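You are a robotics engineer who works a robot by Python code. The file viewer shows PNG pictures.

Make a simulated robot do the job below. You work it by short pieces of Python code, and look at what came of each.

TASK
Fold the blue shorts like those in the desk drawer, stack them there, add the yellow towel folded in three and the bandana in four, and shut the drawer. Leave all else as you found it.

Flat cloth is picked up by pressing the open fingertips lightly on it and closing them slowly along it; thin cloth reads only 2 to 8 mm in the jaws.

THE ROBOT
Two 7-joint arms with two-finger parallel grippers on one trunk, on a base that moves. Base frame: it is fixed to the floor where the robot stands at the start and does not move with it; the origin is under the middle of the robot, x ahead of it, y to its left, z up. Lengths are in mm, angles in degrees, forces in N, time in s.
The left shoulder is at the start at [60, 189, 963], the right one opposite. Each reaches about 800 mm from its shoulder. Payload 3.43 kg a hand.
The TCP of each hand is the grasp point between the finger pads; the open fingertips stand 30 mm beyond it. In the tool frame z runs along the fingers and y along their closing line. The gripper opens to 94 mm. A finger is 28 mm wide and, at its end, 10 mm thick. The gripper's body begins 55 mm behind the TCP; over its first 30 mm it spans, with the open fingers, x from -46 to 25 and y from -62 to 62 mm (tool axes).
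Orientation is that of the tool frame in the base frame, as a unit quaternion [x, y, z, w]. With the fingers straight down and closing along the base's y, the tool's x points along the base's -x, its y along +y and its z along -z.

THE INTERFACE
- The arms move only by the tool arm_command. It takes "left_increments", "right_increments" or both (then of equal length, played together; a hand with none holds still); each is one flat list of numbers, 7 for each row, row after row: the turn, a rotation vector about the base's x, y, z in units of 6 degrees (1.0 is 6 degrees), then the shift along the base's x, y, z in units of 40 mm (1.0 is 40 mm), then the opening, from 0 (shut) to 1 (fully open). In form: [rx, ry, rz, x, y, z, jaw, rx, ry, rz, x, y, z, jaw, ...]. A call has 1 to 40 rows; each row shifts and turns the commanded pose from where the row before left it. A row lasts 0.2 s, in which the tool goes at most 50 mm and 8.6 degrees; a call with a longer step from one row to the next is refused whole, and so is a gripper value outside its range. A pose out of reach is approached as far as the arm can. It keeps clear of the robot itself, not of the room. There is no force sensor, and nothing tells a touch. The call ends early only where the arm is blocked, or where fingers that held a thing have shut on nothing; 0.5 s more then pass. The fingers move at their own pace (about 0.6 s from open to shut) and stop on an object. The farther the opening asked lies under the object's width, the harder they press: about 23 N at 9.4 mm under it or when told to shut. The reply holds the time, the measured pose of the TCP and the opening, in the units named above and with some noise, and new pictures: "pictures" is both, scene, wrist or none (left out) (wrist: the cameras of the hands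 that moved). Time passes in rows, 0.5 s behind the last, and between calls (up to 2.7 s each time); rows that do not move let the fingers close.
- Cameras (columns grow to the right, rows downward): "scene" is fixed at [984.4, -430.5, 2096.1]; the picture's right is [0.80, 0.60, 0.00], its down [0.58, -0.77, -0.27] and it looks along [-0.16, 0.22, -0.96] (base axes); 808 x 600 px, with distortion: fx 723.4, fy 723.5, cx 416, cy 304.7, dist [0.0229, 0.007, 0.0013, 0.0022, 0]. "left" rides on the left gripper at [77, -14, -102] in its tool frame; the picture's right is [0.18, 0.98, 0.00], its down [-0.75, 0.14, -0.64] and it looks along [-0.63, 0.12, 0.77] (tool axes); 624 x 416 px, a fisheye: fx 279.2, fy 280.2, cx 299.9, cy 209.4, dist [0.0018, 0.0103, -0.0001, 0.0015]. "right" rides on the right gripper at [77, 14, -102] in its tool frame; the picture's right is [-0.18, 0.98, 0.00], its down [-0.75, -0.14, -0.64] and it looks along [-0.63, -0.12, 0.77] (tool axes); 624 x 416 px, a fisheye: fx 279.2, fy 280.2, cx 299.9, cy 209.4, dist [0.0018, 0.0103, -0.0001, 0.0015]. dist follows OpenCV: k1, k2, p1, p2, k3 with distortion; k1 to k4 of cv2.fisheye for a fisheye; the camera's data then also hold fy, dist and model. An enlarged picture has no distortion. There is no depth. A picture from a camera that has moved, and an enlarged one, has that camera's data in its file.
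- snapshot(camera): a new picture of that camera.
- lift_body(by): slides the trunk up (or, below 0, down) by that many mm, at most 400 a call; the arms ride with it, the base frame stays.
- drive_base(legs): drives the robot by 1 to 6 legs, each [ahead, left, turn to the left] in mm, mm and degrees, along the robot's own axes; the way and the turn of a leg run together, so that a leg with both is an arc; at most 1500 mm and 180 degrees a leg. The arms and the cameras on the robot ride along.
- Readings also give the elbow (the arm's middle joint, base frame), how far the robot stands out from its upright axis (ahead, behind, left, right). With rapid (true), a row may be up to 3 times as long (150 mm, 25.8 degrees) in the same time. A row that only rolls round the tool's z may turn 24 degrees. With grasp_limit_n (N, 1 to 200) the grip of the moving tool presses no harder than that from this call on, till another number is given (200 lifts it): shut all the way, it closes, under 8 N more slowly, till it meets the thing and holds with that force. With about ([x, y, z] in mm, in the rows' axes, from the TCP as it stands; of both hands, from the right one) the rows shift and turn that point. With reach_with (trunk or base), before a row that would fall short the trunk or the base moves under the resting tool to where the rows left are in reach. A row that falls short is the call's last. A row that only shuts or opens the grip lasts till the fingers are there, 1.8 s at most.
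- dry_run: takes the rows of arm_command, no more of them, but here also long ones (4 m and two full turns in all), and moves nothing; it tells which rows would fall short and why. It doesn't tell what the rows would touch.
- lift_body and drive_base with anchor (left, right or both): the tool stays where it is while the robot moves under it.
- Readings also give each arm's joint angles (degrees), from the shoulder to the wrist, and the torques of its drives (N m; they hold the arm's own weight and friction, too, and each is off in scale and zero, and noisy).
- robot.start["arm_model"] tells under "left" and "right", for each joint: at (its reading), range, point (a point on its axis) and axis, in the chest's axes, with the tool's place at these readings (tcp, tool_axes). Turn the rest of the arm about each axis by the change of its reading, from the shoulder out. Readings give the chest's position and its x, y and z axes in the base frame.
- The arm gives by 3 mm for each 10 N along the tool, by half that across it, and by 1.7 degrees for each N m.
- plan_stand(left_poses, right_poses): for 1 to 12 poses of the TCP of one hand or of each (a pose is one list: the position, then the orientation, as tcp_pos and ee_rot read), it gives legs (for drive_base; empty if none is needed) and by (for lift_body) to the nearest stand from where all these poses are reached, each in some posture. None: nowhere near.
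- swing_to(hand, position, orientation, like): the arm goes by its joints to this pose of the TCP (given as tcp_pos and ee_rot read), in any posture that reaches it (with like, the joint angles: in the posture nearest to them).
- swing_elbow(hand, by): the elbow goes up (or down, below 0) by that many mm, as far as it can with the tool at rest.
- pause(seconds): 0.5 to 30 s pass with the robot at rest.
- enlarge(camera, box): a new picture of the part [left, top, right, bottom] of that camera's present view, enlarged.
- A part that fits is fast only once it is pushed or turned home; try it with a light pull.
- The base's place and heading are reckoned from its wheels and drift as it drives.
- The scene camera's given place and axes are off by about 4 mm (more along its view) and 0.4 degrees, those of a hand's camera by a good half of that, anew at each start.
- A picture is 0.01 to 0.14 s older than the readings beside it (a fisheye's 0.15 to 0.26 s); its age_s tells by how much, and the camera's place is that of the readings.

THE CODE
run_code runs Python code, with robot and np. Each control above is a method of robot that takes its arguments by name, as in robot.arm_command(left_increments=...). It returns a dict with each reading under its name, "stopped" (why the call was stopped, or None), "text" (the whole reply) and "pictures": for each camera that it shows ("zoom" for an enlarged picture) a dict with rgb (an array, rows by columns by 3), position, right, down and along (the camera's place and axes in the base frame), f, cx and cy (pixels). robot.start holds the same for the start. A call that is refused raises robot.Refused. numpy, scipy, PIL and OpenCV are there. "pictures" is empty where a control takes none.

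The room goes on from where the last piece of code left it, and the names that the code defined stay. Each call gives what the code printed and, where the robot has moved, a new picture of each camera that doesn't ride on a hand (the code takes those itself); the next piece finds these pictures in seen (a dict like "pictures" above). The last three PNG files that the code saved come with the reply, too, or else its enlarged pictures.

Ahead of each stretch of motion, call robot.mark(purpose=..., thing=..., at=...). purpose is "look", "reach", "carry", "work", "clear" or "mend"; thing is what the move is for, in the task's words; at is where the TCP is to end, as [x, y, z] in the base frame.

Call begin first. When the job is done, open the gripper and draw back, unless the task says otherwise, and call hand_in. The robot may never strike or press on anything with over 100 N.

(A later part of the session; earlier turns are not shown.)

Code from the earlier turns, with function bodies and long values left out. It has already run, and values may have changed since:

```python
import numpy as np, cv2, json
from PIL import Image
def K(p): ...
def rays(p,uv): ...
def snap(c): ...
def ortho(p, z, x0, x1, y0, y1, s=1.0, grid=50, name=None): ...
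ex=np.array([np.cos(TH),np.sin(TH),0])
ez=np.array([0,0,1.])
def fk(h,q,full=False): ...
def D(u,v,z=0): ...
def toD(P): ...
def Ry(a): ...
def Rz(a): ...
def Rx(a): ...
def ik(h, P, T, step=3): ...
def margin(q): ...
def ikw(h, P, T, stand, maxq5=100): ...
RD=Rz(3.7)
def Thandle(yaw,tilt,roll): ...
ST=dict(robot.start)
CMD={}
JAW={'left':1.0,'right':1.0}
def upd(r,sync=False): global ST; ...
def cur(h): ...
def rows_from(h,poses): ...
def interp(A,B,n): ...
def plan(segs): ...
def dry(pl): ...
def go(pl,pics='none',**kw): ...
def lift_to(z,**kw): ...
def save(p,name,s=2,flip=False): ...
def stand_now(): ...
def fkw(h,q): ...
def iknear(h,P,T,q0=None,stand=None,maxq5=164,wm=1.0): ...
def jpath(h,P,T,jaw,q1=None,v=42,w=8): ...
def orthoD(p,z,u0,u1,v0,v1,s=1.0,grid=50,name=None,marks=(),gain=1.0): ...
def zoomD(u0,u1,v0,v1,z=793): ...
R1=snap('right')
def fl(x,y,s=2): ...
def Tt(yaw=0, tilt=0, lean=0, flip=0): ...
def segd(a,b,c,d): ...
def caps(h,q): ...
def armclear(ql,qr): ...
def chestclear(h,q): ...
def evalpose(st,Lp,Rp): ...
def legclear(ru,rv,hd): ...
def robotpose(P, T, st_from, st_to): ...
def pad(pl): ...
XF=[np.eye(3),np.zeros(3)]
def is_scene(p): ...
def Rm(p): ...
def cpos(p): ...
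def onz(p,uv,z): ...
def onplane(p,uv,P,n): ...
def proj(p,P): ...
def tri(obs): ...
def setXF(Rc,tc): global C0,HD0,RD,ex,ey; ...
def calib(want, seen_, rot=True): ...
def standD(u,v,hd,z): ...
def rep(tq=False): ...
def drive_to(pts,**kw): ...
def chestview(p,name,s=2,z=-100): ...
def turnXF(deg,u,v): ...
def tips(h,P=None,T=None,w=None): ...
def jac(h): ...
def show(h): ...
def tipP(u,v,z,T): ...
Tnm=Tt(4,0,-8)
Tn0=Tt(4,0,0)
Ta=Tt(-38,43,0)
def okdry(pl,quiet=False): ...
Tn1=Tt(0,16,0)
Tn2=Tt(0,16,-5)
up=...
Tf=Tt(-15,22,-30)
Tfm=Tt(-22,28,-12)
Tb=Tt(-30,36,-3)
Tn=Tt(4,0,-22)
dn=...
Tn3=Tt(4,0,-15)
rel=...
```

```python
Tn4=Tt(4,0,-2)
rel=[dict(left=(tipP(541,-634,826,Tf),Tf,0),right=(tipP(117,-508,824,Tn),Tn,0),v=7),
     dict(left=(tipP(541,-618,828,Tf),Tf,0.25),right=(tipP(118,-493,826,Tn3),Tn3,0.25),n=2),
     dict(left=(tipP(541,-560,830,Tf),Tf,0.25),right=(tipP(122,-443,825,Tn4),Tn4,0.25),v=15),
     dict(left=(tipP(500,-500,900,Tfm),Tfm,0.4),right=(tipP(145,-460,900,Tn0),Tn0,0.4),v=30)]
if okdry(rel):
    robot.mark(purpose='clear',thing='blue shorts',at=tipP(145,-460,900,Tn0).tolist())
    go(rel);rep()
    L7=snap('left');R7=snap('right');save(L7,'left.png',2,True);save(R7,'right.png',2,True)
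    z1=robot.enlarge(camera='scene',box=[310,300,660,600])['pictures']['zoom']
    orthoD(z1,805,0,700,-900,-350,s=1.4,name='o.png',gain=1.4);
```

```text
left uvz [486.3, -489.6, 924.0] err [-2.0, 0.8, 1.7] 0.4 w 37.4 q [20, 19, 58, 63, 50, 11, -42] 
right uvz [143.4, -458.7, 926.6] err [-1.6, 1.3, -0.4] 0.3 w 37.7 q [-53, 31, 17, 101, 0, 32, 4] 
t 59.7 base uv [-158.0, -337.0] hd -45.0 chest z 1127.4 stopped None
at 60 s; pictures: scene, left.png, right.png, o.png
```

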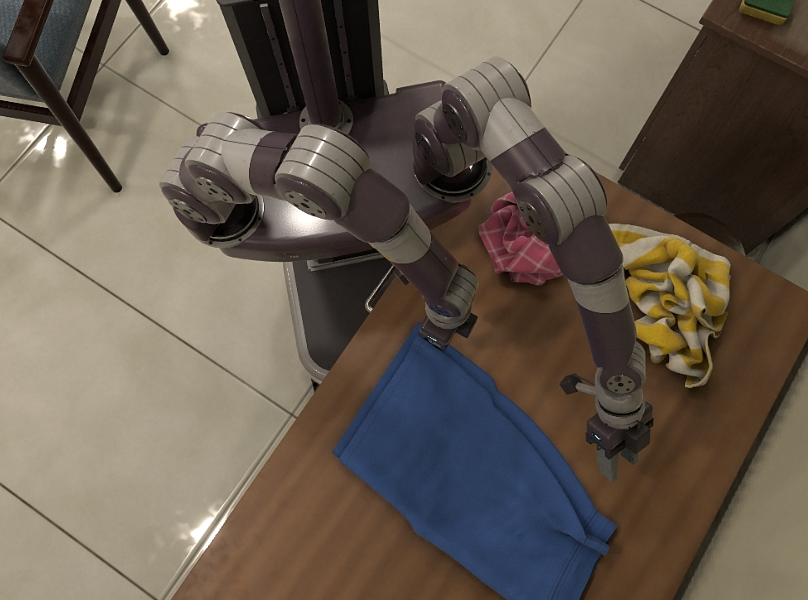

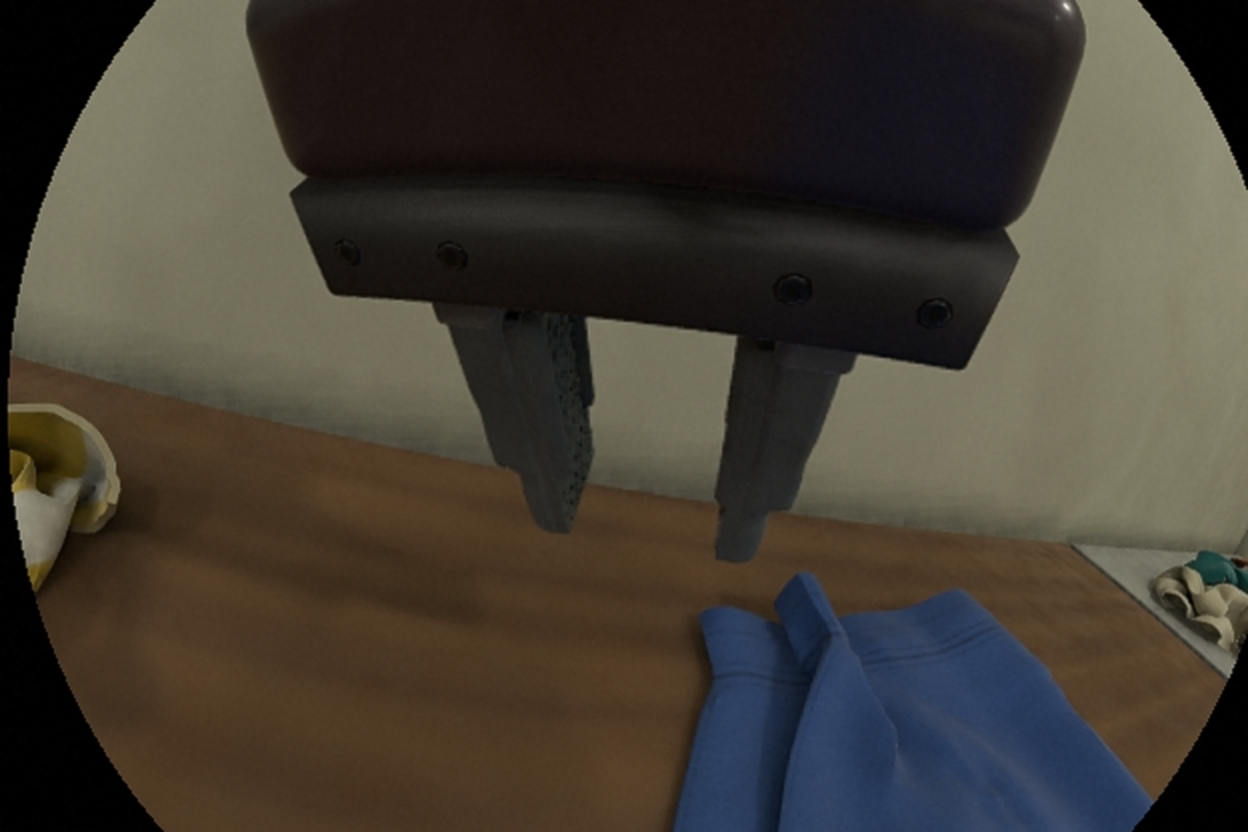

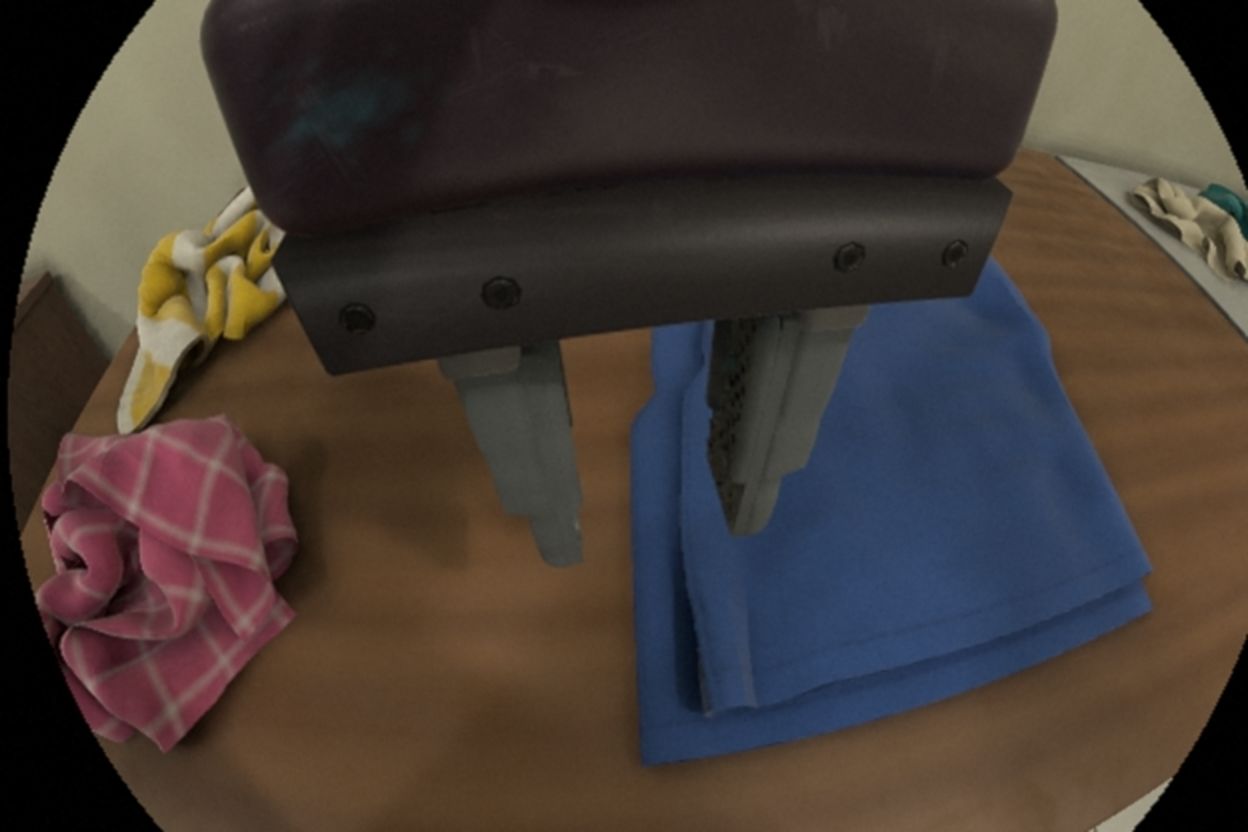

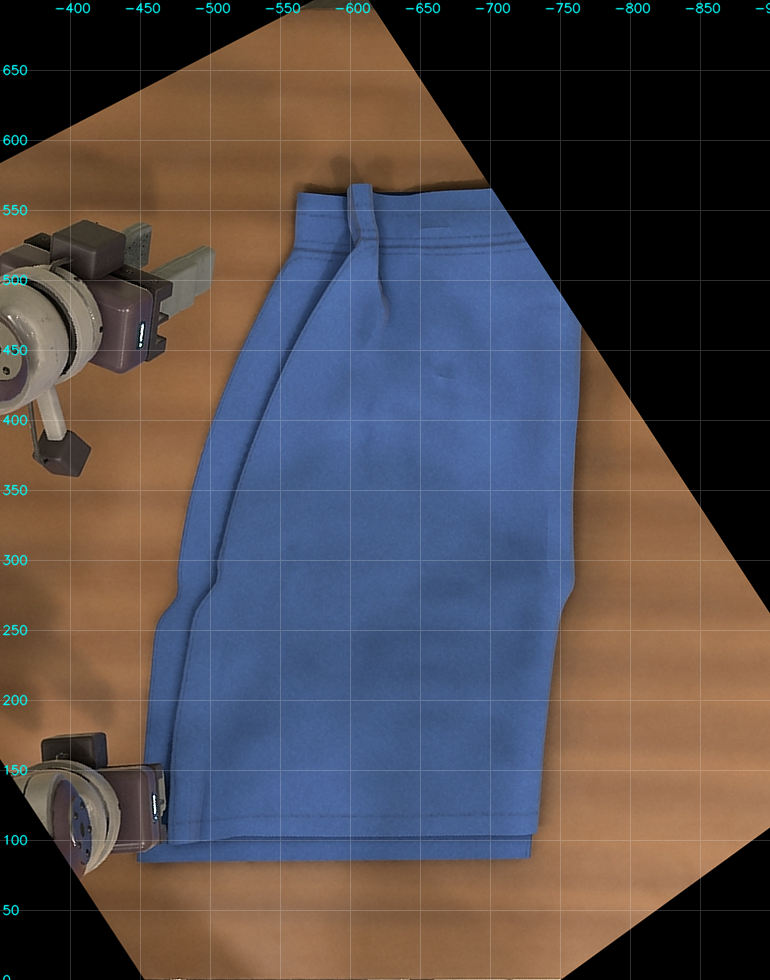

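```python
za=robot.enlarge(camera='scene',box=[540,490,650,590])['pictures']['zoom'];Image.fromarray(np.clip(za['rgb']*1.7,0,255).astype(np.uint8)).save('a.png')
zb=robot.enlarge(camera='left',box=[150,30,310,150])['pictures']['zoom'];Image.fromarray(np.clip(zb['rgb'][::-1,::-1]*1.7,0,255).astype(np.uint8)).save('b.png')
print(zb['rgb'].shape)
```

```text
(624, 624, 3)
at 60 s; pictures: a.png, b.png
```

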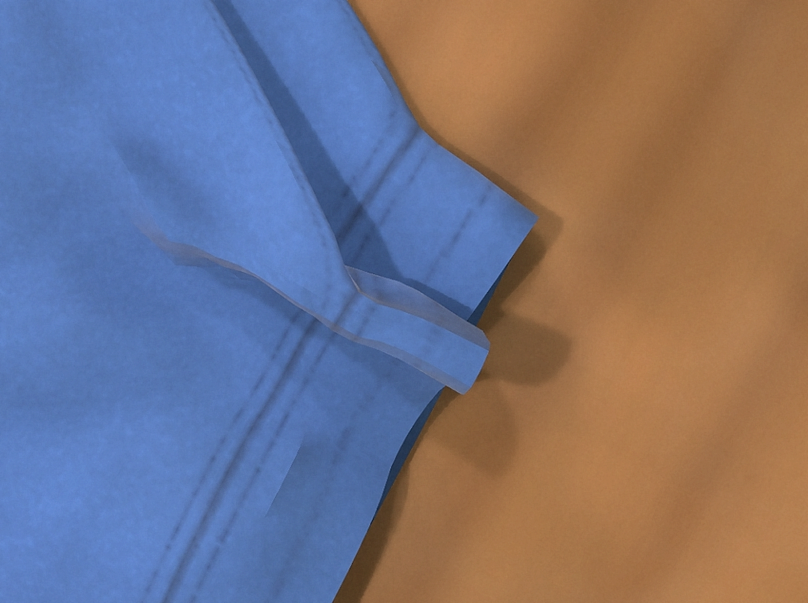

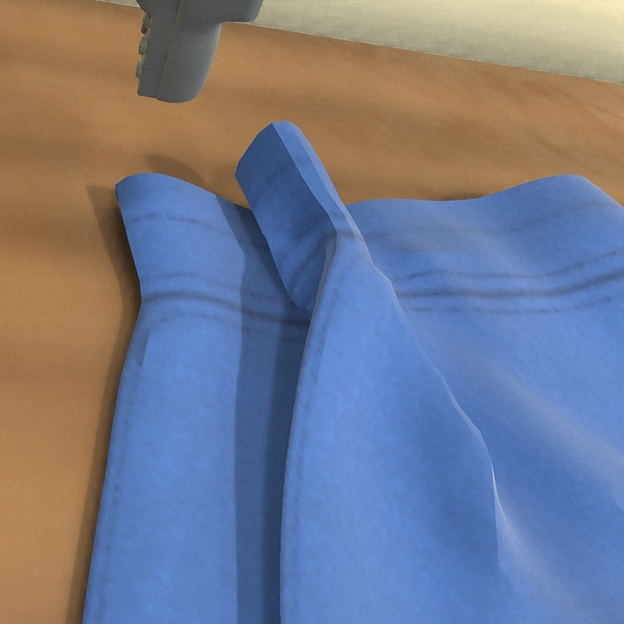

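```python
Ts=Tt(-12,22,-20)
sg=[dict(left=(tipP(535,-620,885,Ts),Ts,0.0),v=32),
    dict(left=(tipP(545,-655,850,Ts),Ts,0.0),v=26),
    dict(left=(tipP(545,-648,823,Ts),Ts,0.0),v=14),
    dict(left=(tipP(545,-600,819,Ts),Ts,0.0),v=12),
    dict(left=(tipP(545,-562,816,Ts),Ts,0.0),v=10),
    dict(left=(tipP(535,-535,835,Ts),Ts,0.0),v=18),
    dict(left=(tipP(480,-470,910,Tfm),Tfm,0.4),v=36)]
if okdry(sg):
    robot.mark(purpose='work',thing='blue shorts',at=tipP(545,-562,816,Ts).tolist())
    go(sg);rep()
    L7=snap('left');save(L7,'left.png',2,True)
    z1=robot.enlarge(camera='scene',box=[310,300,660,600])['pictures']['zoom']
    orthoD(z1,805,0,700,-900,-350,s=1.4,name='o.png',gain=1.4);
```

```text
left uvz [466.3, -460.2, 932.9] err [-1.9, 0.2, 0.6] 0.3 w 37.4 q [23, 8, 67, 65, 56, 12, -49] 
right uvz [144.2, -458.9, 926.9] err [-0.8, 1.1, -0.1] 0.3 w 37.7 q [-52, 31, 17, 101, 0, 32, 4] 
t 64.9 base uv [-158.0, -337.0] hd -45.0 chest z 1127.4 stopped None
at 65 s; pictures: scene, left.png, o.png
```

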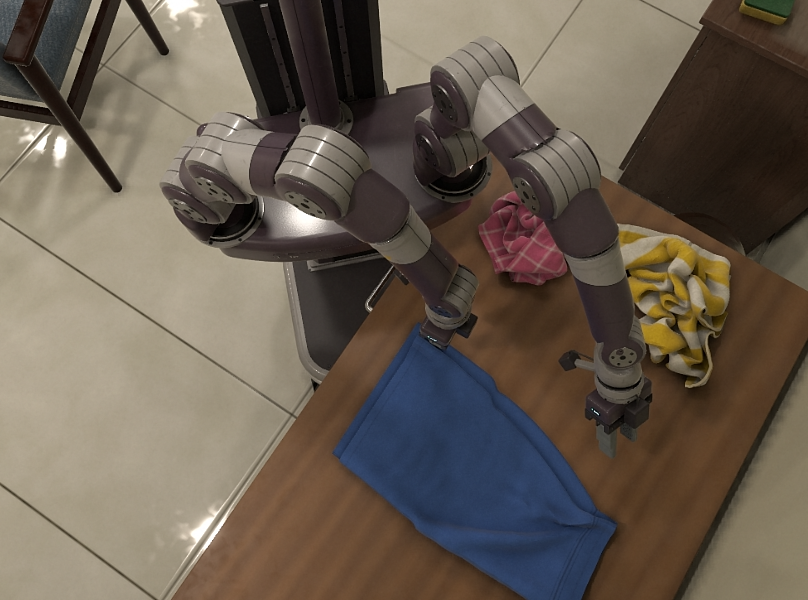

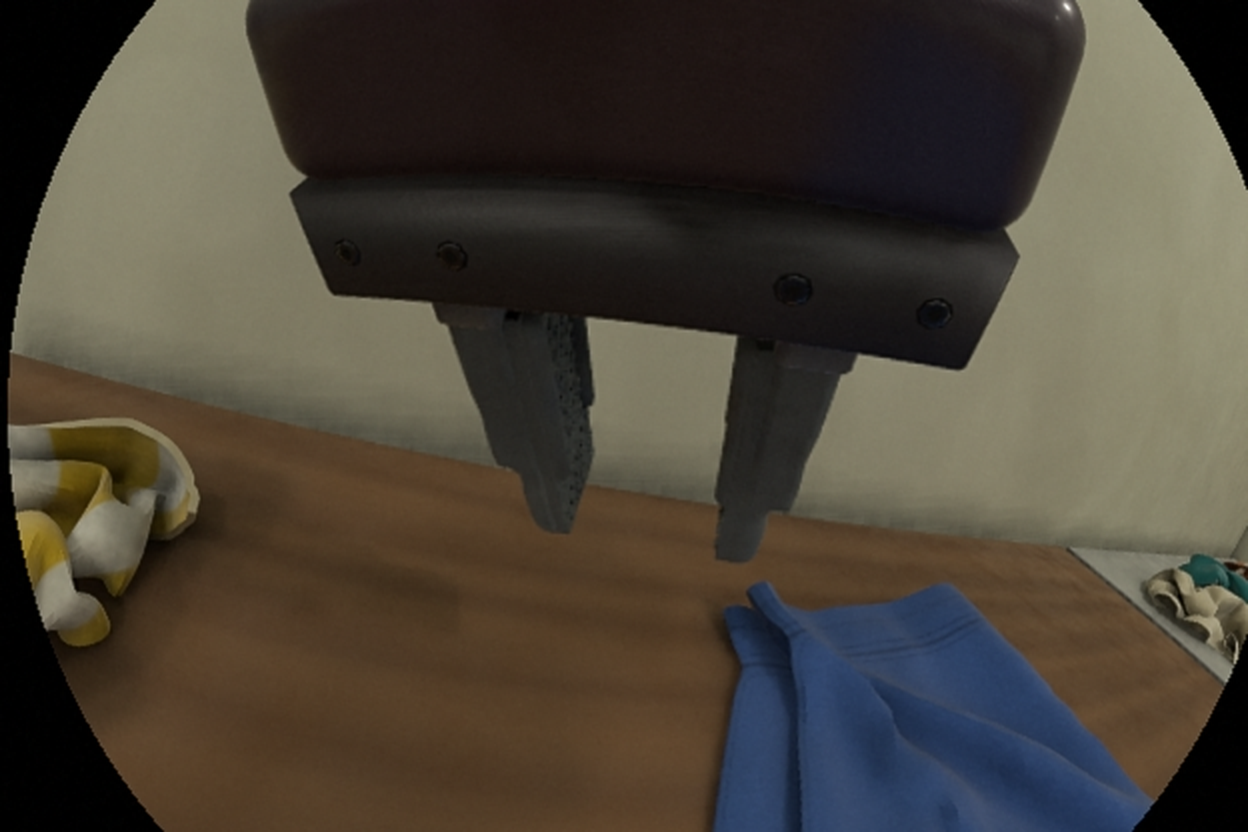

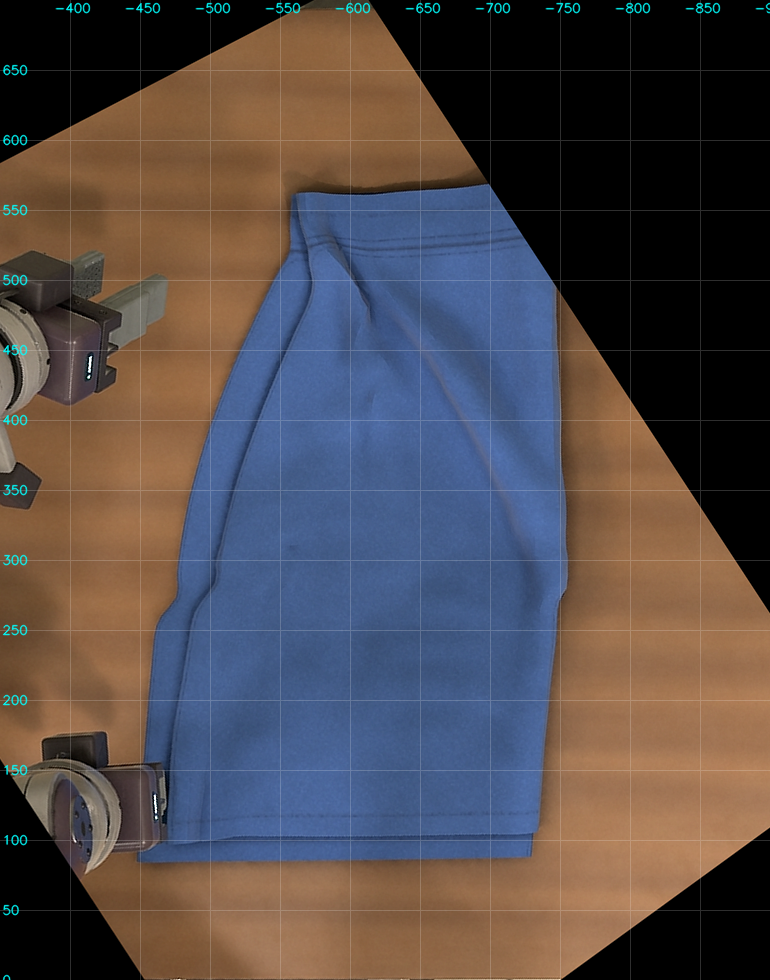

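```python
XFs=(XF[0].copy(),XF[1].copy()); setXF(Rz(0),np.array([8.,-4,0]))
print('drawer back wall',toD(onz(R1,[fl(10,385),fl(130,348)],672)).round().tolist()); setXF(*XFs)
for cz in (1050,1127):
  for ru in (-620,-660):
    print('pull',cz,ru,[ikw('left',D(u,-385,714),Thandle(0,22,90),standD(ru,-835,0,cz),170) for u in (-120,-33,-465)])
TU=Tt(90,0); TV=Tt(-90,0)
for st in [(-240,-835,12,1127),(-225,-835,15,1127),(-225,-835,15,1200)]:
    s=standD(*st); print(st,legclear(*st[:3]))
    for z,tl in ((833,0),(1000,0),(1110,20)):
        uu=315 if z<1000 else 270
        print('  ',z,ikw('left',D(uu,-528,z),RD@Ry(-tl)@RD.T@TU,s),ikw('right',D(uu,-730,z),RD@Ry(-tl)@RD.T@TV,s),ikw('left',D(uu,-528,z),RD@Ry(-tl)@RD.T@TV,s),ikw('right',D(uu,-730,z),RD@Ry(-tl)@RD.T@TU,s))
print(TU.round(2))
```

```text
drawer back wall [[16.0, -269.0, 672.0], [12.0, -520.0, 672.0]]
pull 1050 -620 [array([ 46.,  62.,  43.,  67., -49., -62., -83.]), array([ 38.,  72.,  32.,  56., -46., -52., -74.]), array([ 110.,   46.,   70.,   64., -110.,  -68.,  -90.])]
pull 1050 -660 [array([ 42.,  69.,  29.,  69., -46., -59., -81.]), array([ 35.,  79.,  22.,  52., -46., -47., -69.]), array([102.,  51.,  60.,  76., -99., -67., -96.])]
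pull 1127 -620 [array([ 46.,  81.,  35.,  55., -49., -62., -83.]), array([ 38.,  95.,  14.,  50., -46., -52., -74.]), array([ 110.,   64.,   72.,   41., -111.,  -69.,  -87.])]
pull 1127 -660 [array([ 42.,  85.,  30.,  50., -47., -57., -78.]), array([ 35., 103.,   6.,  41., -48., -45., -66.]), array([ 102.,   67.,   63.,   53., -100.,  -67.,  -93.])]
(-240, -835, 12, 1127) 64.76349196870655
   833 [-0. 75. -2. 56. -0. 51. 78.] [-19.  70.   4.  58.   0.  48. 121.] [  -0.   75.   -2.   56.   -0.   51. -102.] [-19.  70.   4.  58.   0.  48. -59.]
   1000 None None None None
   1110 [ 3. 32. -9. 94.  7. 44. 71.] [-27.  20.  17.  76. -16.  51. 137.] [   3.   32.   -9.   94.    7.   44. -109.] [-27.  20.  17.  76. -16.  51. -43.]
(-225, -835, 15, 1127) 70.2268543259982
   833 [-3. 69. 10. 50. -0. 51. 78.] [-17.  66.   4.  68.   0.  42. 122.] [  -3.   69.   10.   50.   -0.   51. -102.] [-17.  66.   4.  68.   0.  42. -58.]
   1000 None [-20.  36.  12.  78.   0.  54. 125.] None [-20.  36.  12.  78.   0.  54. -55.]
   1110 [-0. 26.  3. 89.  7. 44. 71.] [-25.  18.  15.  85. -17.  49. 140.] [  -0.   26.    3.   89.    7.   44. -109.] [-25.  18.  15.  85. -17.  49. -40.]
(-225, -835, 15, 1200) 70.2268543259982
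   833 [-3. 84.  2. 46. -0. 48. 78.] [-17.  75.   8.  58.   0.  39. 122.] [  -3.   84.    2.   46.   -0.   48. -102.] [-17.  75.   8.  58.   0.  39. -58.]
   1000 [-2. 51.  5. 76. -0. 48. 77.] [-20.  41.  18.  76.   0.  45. 125.] [  -2.   51.    5.   76.   -0.   48. -103.] [-20.  41.  18.  76.   0.  45. -55.]
   1110 [-0. 28.  9. 92.  9. 32. 68.] [-25.  21.  20.  88. -21.  37. 146.] [  -0.   28.    9.   92.    9.   32. -112.] [-25.  21.  20.  88. -21.  37. -34.]
[[ 0.02 -1.    0.  ]
 [-1.   -0.02  0.  ]
 [ 0.    0.   -1.  ]]
at 65 s; pictures: none, as the robot has not moved
```

```python
robot.mark(purpose='reach',thing='desk drawer handle',at=D(-40,-380,714).tolist())
drive_to([(-640,-835,0)]);rep()
TH0=Thandle(0,22,90)
pre=D(-40,-380,712)-TH0[:,2]*95
q1=ikw('left',pre,TH0,stand_now(),100);print(q1)
lp=jpath('left',pre,TH0,0.45,q1); n=len(lp)
SP=standD(-225,-835,15,1127)
Rp=robotpose(D(230,-770,935),Tt(90,0),SP,stand_now())
print(np.array([toD(p[0]) for p in lp]).round().tolist(),toD(Rp[0]).round())
rp=plan([dict(right=(Rp[0],Rp[1],0.7),n=n)])['right']
pl=pad({'left':lp,'right':rp}); print(okdry(pl))
```

```text
left uvz [-110.5, -476.8, 933.9] err [0.0, 0.0, 0.0] 0.0 w 37.4 q [23, 8, 67, 65, 56, 12, -49] 
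right uvz [-338.6, -704.8, 927.3] err [0.0, 0.0, 0.0] 0.0 w 37.7 q [-52, 31, 17, 101, 0, 32, 4] 
t 69.2 base uv [-636.0, -833.0] hd 0.4 chest z 1127.5 stopped None
[ 44.  74.  35.  62. -48. -62. -83.]
[[-115.0, -452.0, 920.0], [-118.0, -429.0, 907.0], [-121.0, -407.0, 895.0], [-122.0, -387.0, 885.0], [-123.0, -369.0, 876.0], [-122.0, -353.0, 866.0], [-121.0, -340.0, 858.0], [-120.0, -329.0, 849.0], [-117.0, -322.0, 839.0], [-115.0, -317.0, 830.0], [-113.0, -315.0, 820.0], [-111.0, -316.0, 810.0], [-111.0, -320.0, 799.0], [-111.0, -327.0, 789.0], [-113.0, -337.0, 778.0], [-116.0, -349.0, 767.0], [-121.0, -364.0, 757.0], [-128.0, -380.0, 748.0]] [-180. -881.  936.]
True
at 69 s; pictures: scene
```

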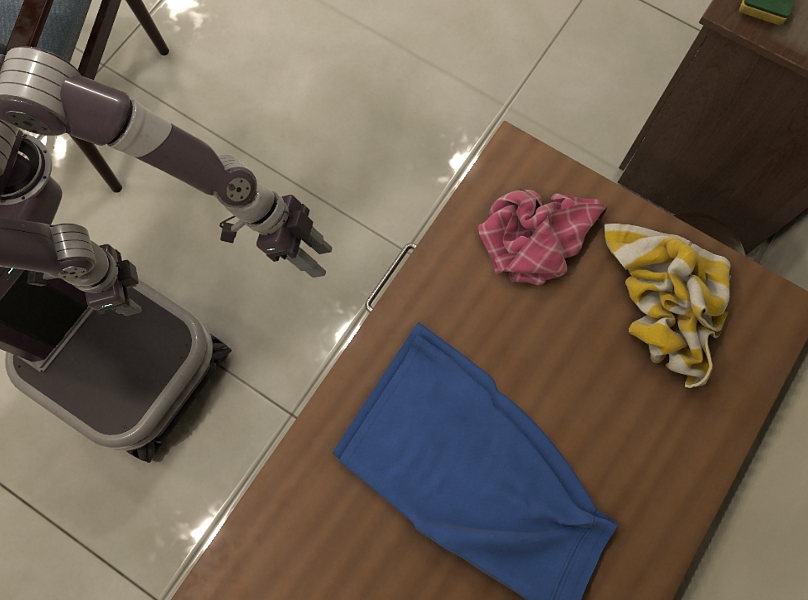

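```python
go(pl);rep()
L8=snap('left')
im=L8['rgb'].copy()
for P in [D(-33,-308,711),D(-33,-452,711),D(0,-378,797)]:
    cv2.circle(im,tuple(int(round(x)) for x in proj(L8,P)),2,(255,0,0),-1)
Image.fromarray(im).resize((1248,832),Image.LANCZOS).save('left.png')
z1=robot.enlarge(camera='scene',box=[290,180,430,320])['pictures']['zoom']
im=z1['rgb'].copy()
for P in tips('left'): cv2.circle(im,tuple(int(round(x)) for x in proj(z1,P)),2,(255,0,0),-1)
Image.fromarray(im).save('a.png')
```

```text
left uvz [-127.1, -379.3, 746.4] err [1.0, 0.7, -1.2] 0.3 w 40.3 q [45, 64, 66, 29, -54, -54, -72] 
right uvz [-178.3, -879.5, 936.4] err [1.4, 1.5, 0.9] 0.3 w 65.8 q [-19, 34, 14, 95, 0, 37, -56] 
t 74.0 base uv [-636.0, -833.0] hd 0.4 chest z 1126.5 stopped None
at 74 s; pictures: scene, left.png, a.png
```

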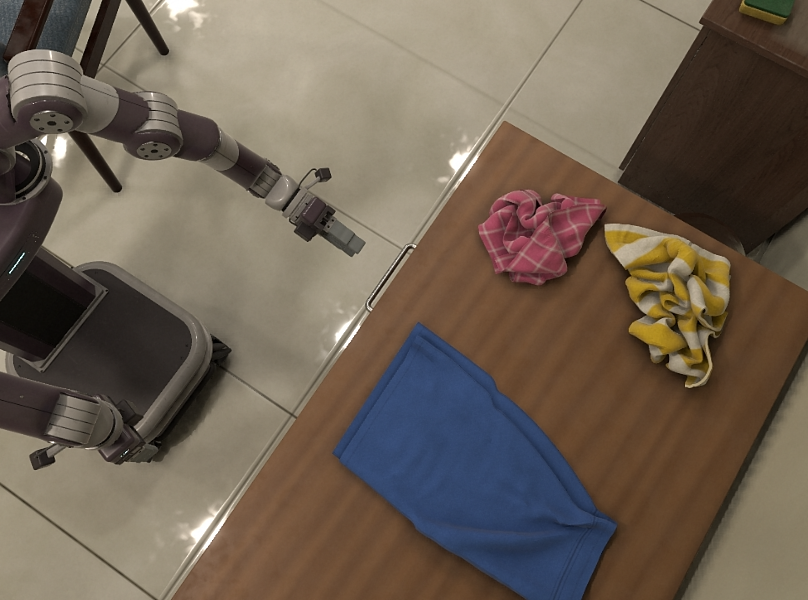

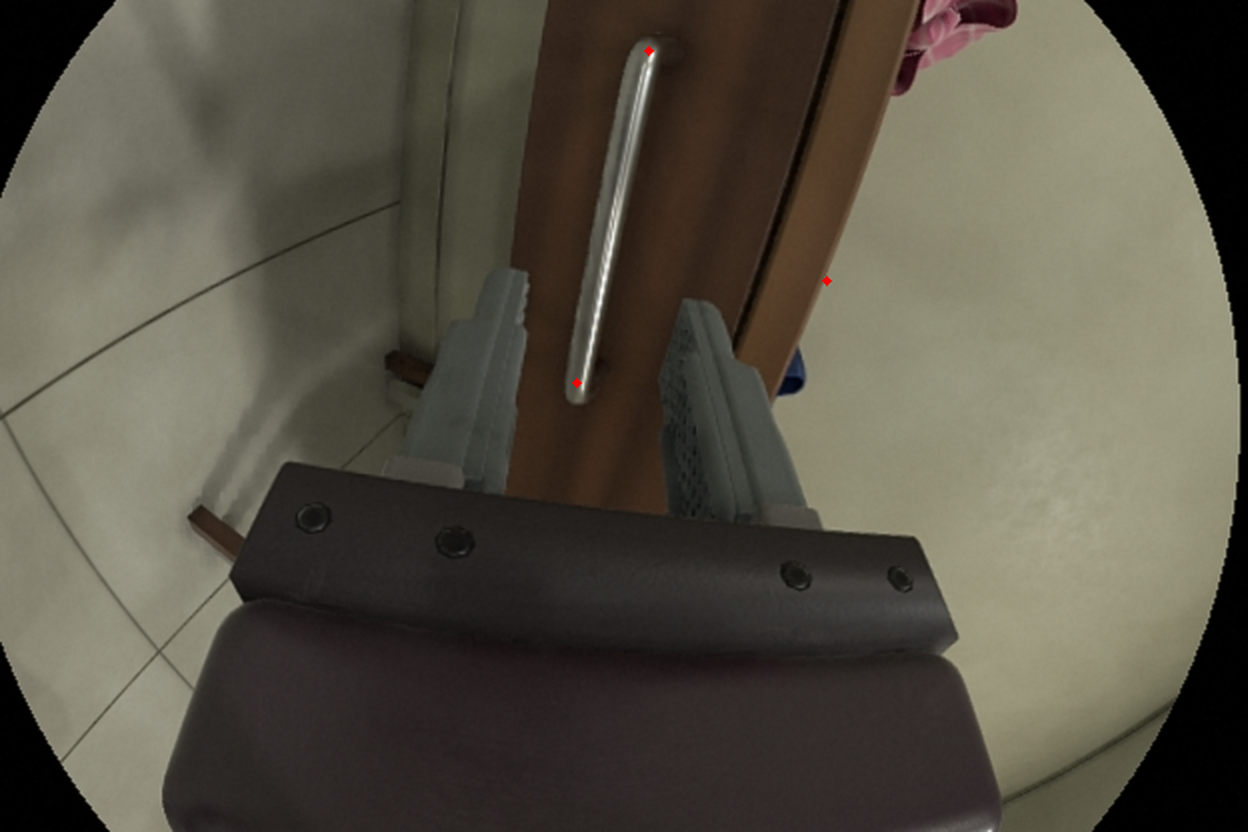

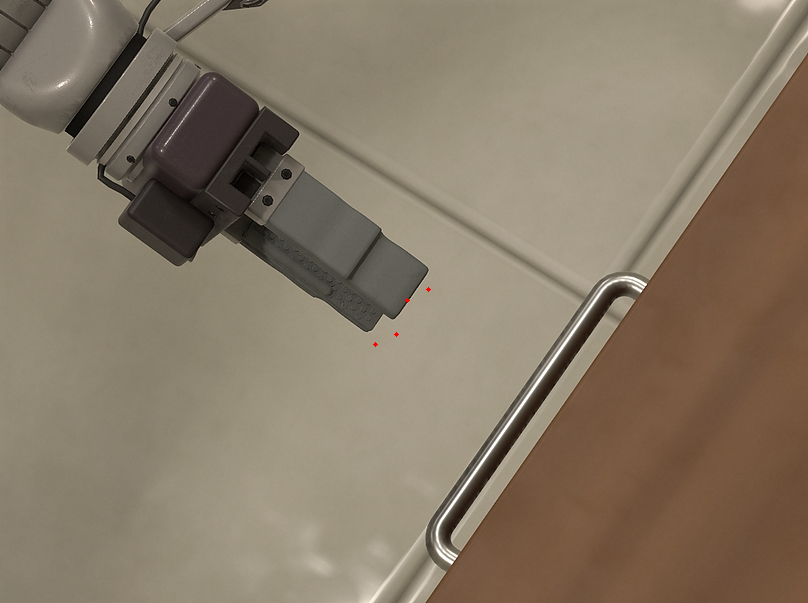

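```python
G=D(-41,-380,715)
go([dict(left=(G-TH0[:,2]*25,TH0,0.42),v=35),dict(left=(G,TH0,0.4),v=13),dict(left=(G,TH0,0.0))]);rep()
if 8<ST['left_grip_width']<16:
    E=D(-423,-377,716)
    sg=[dict(left=(G-ex*12,None,0),v=12),dict(left=(G-ex*40,None,0),v=28),dict(left=(E+ex*40,None,0),v=34),dict(left=(E+ex*10,None,0),v=15),dict(left=(E,None,0),v=5)]
    if okdry(sg):
        robot.mark(purpose='work',thing='desk drawer',at=E.tolist())
        go(sg);rep(True)
S4=snap('scene'); z1=robot.enlarge(camera='scene',box=[140,50,490,410])['pictures']['zoom']
orthoD(z1,688,-450,20,-740,-20,s=1.6,name='o.png',gain=1.2);
```

```text
left uvz [-40.1, -378.6, 715.1] err [0.9, 1.4, 0.1] 0.4 w 11.7 q [37, 89, 40, 18, -53, -44, -62] 
right uvz [-178.4, -879.8, 936.4] err [1.3, 1.2, 0.9] 0.3 w 65.8 q [-19, 34, 14, 95, 0, 37, -56] 
t 75.6 base uv [-636.0, -833.0] hd 0.4 chest z 1126.5 stopped None
left uvz [-419.5, -376.5, 719.1] err [3.5, 0.5, 3.1] 1.4 w 11.7 q [97, 62, 77, 38, -99, -70, -86] ('tq', [3.19, -8.15, -2.19, -0.88, 0.01, 3.44, -0.44])
right uvz [-178.5, -880.7, 936.0] err [1.2, 0.3, 0.5] 0.4 w 65.8 q [-19, 35, 14, 95, 0, 37, -56] ('tq', [-0.69, -20.65, -11.73, -2.73, -0.17, -0.1, -0.01])
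t 79.0 base uv [-636.0, -833.0] hd 0.4 chest z 1129.8 stopped None
at 79 s; pictures: scene, o.png
```

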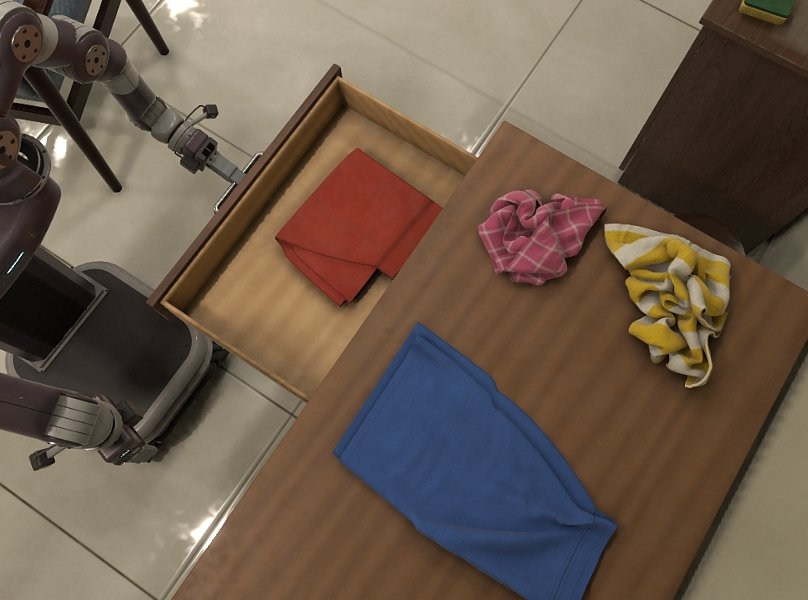

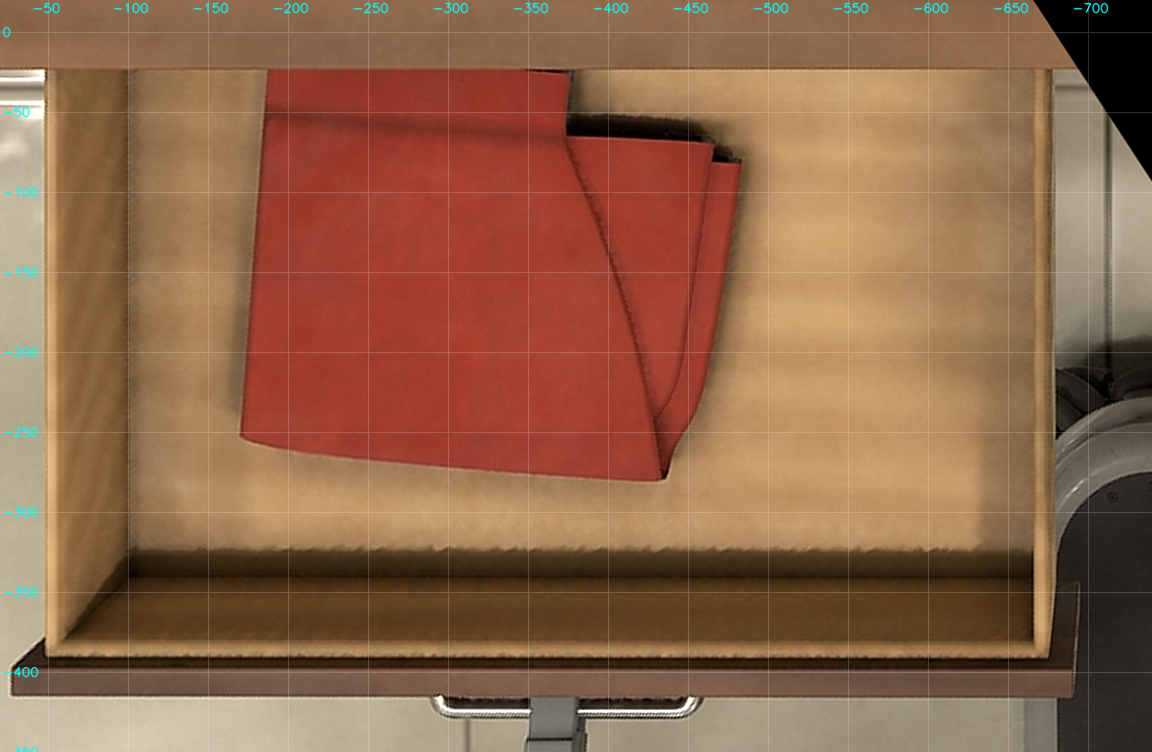

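```python
Pn=cur('left')[0]
robot.mark(purpose='clear',thing='desk drawer handle',at=(Pn-ex*55+ez*40).tolist())
go([dict(left=(Pn-ex*1.5-ez*1.5,None,0.42)),dict(left=(Pn-ex*40+ez*14,None,0.45),v=25),dict(left=(Pn-ex*58+ez*75,None,0.5),v=35)]);rep()
TV=Tt(-90,0); TU=Tt(90,0)
Lp=robotpose(D(225,-500,935),TV,SP,stand_now())
q1=ikw('left',*Lp,stand_now(),60);print(q1,toD(Lp[0]).round())
lp=jpath('left',Lp[0],Lp[1],0.7,q1)
print(np.array([toD(p[0]) for p in lp]).round().tolist())
print(okdry({'left':lp}))
```

```text
left uvz [-476.9, -376.6, 793.6] err [0.6, -0.0, -0.5] 0.1 w 47.8 q [108, 40, 82, 52, -111, -70, -84] 
right uvz [-179.4, -880.0, 936.7] err [0.3, 0.9, 1.2] 0.4 w 65.8 q [-19, 35, 14, 95, 0, 37, -57] 
t 80.8 base uv [-636.0, -833.0] hd 0.4 chest z 1129.5 stopped None
[   2.   46.    2.   90.   -0.   42. -107.] [-118. -618.  938.]
[[-469.0, -356.0, 788.0], [-458.0, -336.0, 783.0], [-447.0, -317.0, 780.0], [-434.0, -299.0, 778.0], [-420.0, -282.0, 777.0], [-404.0, -267.0, 778.0], [-388.0, -254.0, 780.0], [-370.0, -244.0, 784.0], [-351.0, -235.0, 788.0], [-332.0, -230.0, 793.0], [-313.0, -227.0, 799.0], [-293.0, -227.0, 806.0], [-273.0, -230.0, 813.0], [-253.0, -237.0, 820.0], [-233.0, -246.0, 827.0], [-214.0, -259.0, 835.0], [-196.0, -275.0, 843.0], [-179.0, -293.0, 851.0], [-164.0, -315.0, 859.0], [-149.0, -340.0, 867.0], [-137.0, -368.0, 875.0], [-127.0, -398.0, 883.0], [-118.0, -430.0, 891.0], [-113.0, -465.0, 899.0], [-110.0, -501.0, 908.0], [-109.0, -539.0, 917.0], [-112.0, -578.0, 927.0], [-118.0, -618.0, 938.0]]
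True
at 81 s; pictures: scene
```

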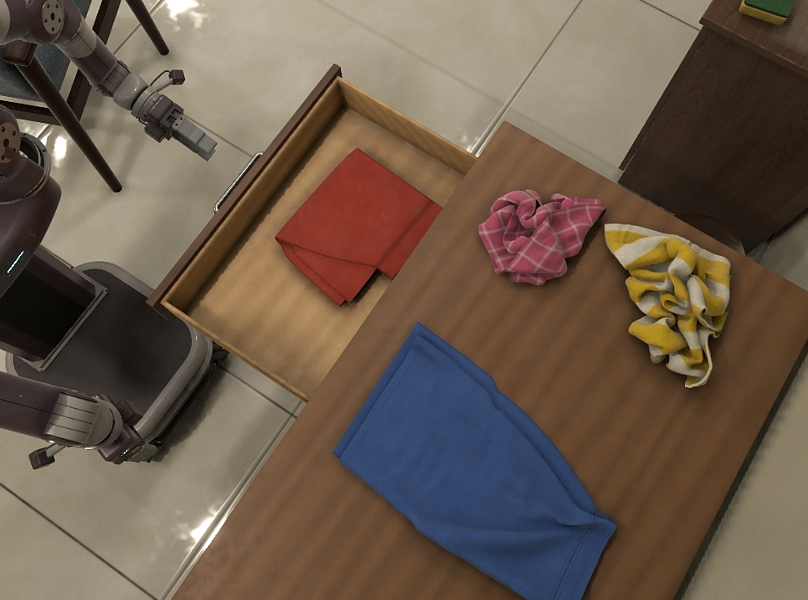

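```python
def chain(h,first,P,T,jaw,maxq5=70,qvia=None):
    # Cartesian segments, then a joint-smooth path from their end
    a=plan(first)[h]; sv=(CMD[h],JAW[h],ST[h+'_joint angles'])
    qv=ikw(h,a[-1][0],a[-1][1],stand_now(),100) if qvia is None else qvia
    CMD[h]=(a[-1][0],a[-1][1]); JAW[h]=a[-1][2]; ST[h+'_joint angles']=list(qv)
    try: b=jpath(h,P,T,jaw,ikw(h,P,T,stand_now(),maxq5))
    finally: CMD[h],JAW[h],ST[h+'_joint angles']=sv
    print('via q',qv); return a+b
Tv=Thandle(25,42,90)
lp=chain('left',[dict(left=(D(-400,-400,860),Thandle(10,30,90),0.55)),dict(left=(D(-250,-450,900),Tv,0.6))],Lp[0],Lp[1],0.7)
print(np.array([toD(p[0]) for p in lp]).round().tolist())
print(okdry({'left':lp}))
```

```text
via q [ 33.  18.  50. 115.  -8. -51. -91.]
[[-452.0, -384.0, 816.0], [-426.0, -392.0, 838.0], [-400.0, -400.0, 860.0], [-363.0, -412.0, 870.0], [-325.0, -425.0, 880.0], [-288.0, -437.0, 890.0], [-250.0, -450.0, 900.0], [-224.0, -457.0, 892.0], [-199.0, -468.0, 887.0], [-177.0, -484.0, 886.0], [-157.0, -504.0, 889.0], [-141.0, -528.0, 895.0], [-129.0, -555.0, 906.0], [-121.0, -586.0, 920.0], [-118.0, -618.0, 938.0]]
True
at 81 s; pictures: scene
```

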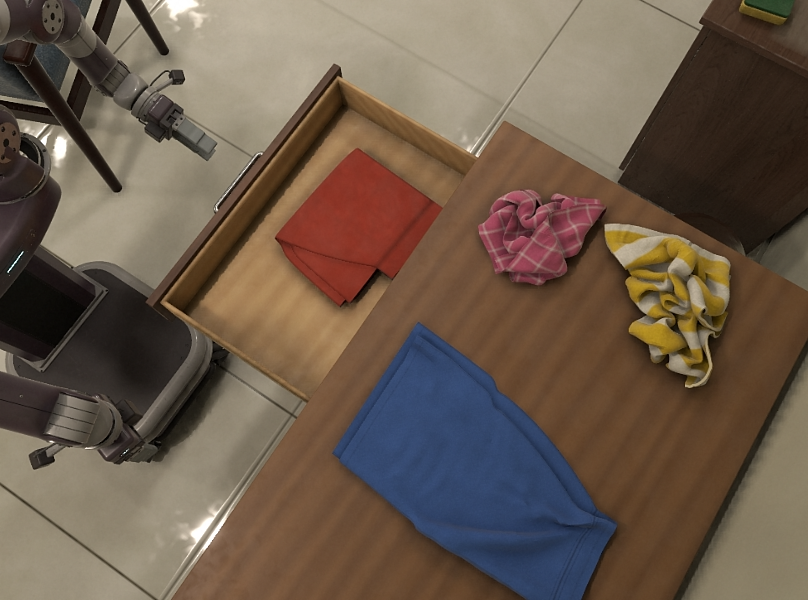

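```python
robot.mark(purpose='reach',thing='blue shorts',at=D(315,-528,835).tolist())
go({'left':lp});rep()
drive_to([(-225,-840,15)]);rep()
L9=snap('left');R9=snap('right');save(L9,'left.png',2,True);save(R9,'right.png',2,True)
zc=robot.enlarge(camera='scene',box=[0,130,330,480])['pictures']['zoom']
CV=chestview(zc,'a.png')
```

```text
left uvz [-117.9, -617.8, 937.6] err [-0.3, 0.2, 0.1] 0.1 w 65.0 q [3, 50, -8, 96, 0, 41, -108] 
right uvz [-179.1, -879.9, 936.4] err [0.6, 1.0, 0.9] 0.3 w 65.8 q [-19, 33, 17, 93, 0, 37, -56] 
t 84.8 base uv [-636.0, -833.0] hd 0.4 chest z 1131.1 stopped None
left uvz [218.1, -504.7, 938.8] err [0.0, 0.0, 0.0] 0.0 w 65.0 q [3, 50, -7, 96, 0, 41, -108] 
right uvz [222.3, -774.5, 937.7] err [0.0, 0.0, 0.0] 0.0 w 65.8 q [-19, 33, 17, 93, 0, 37, -56] 
t 87.5 base uv [-233.0, -837.0] hd 14.5 chest z 1131.0 stopped None
at 88 s; pictures: scene, left.png, right.png, a.png
```

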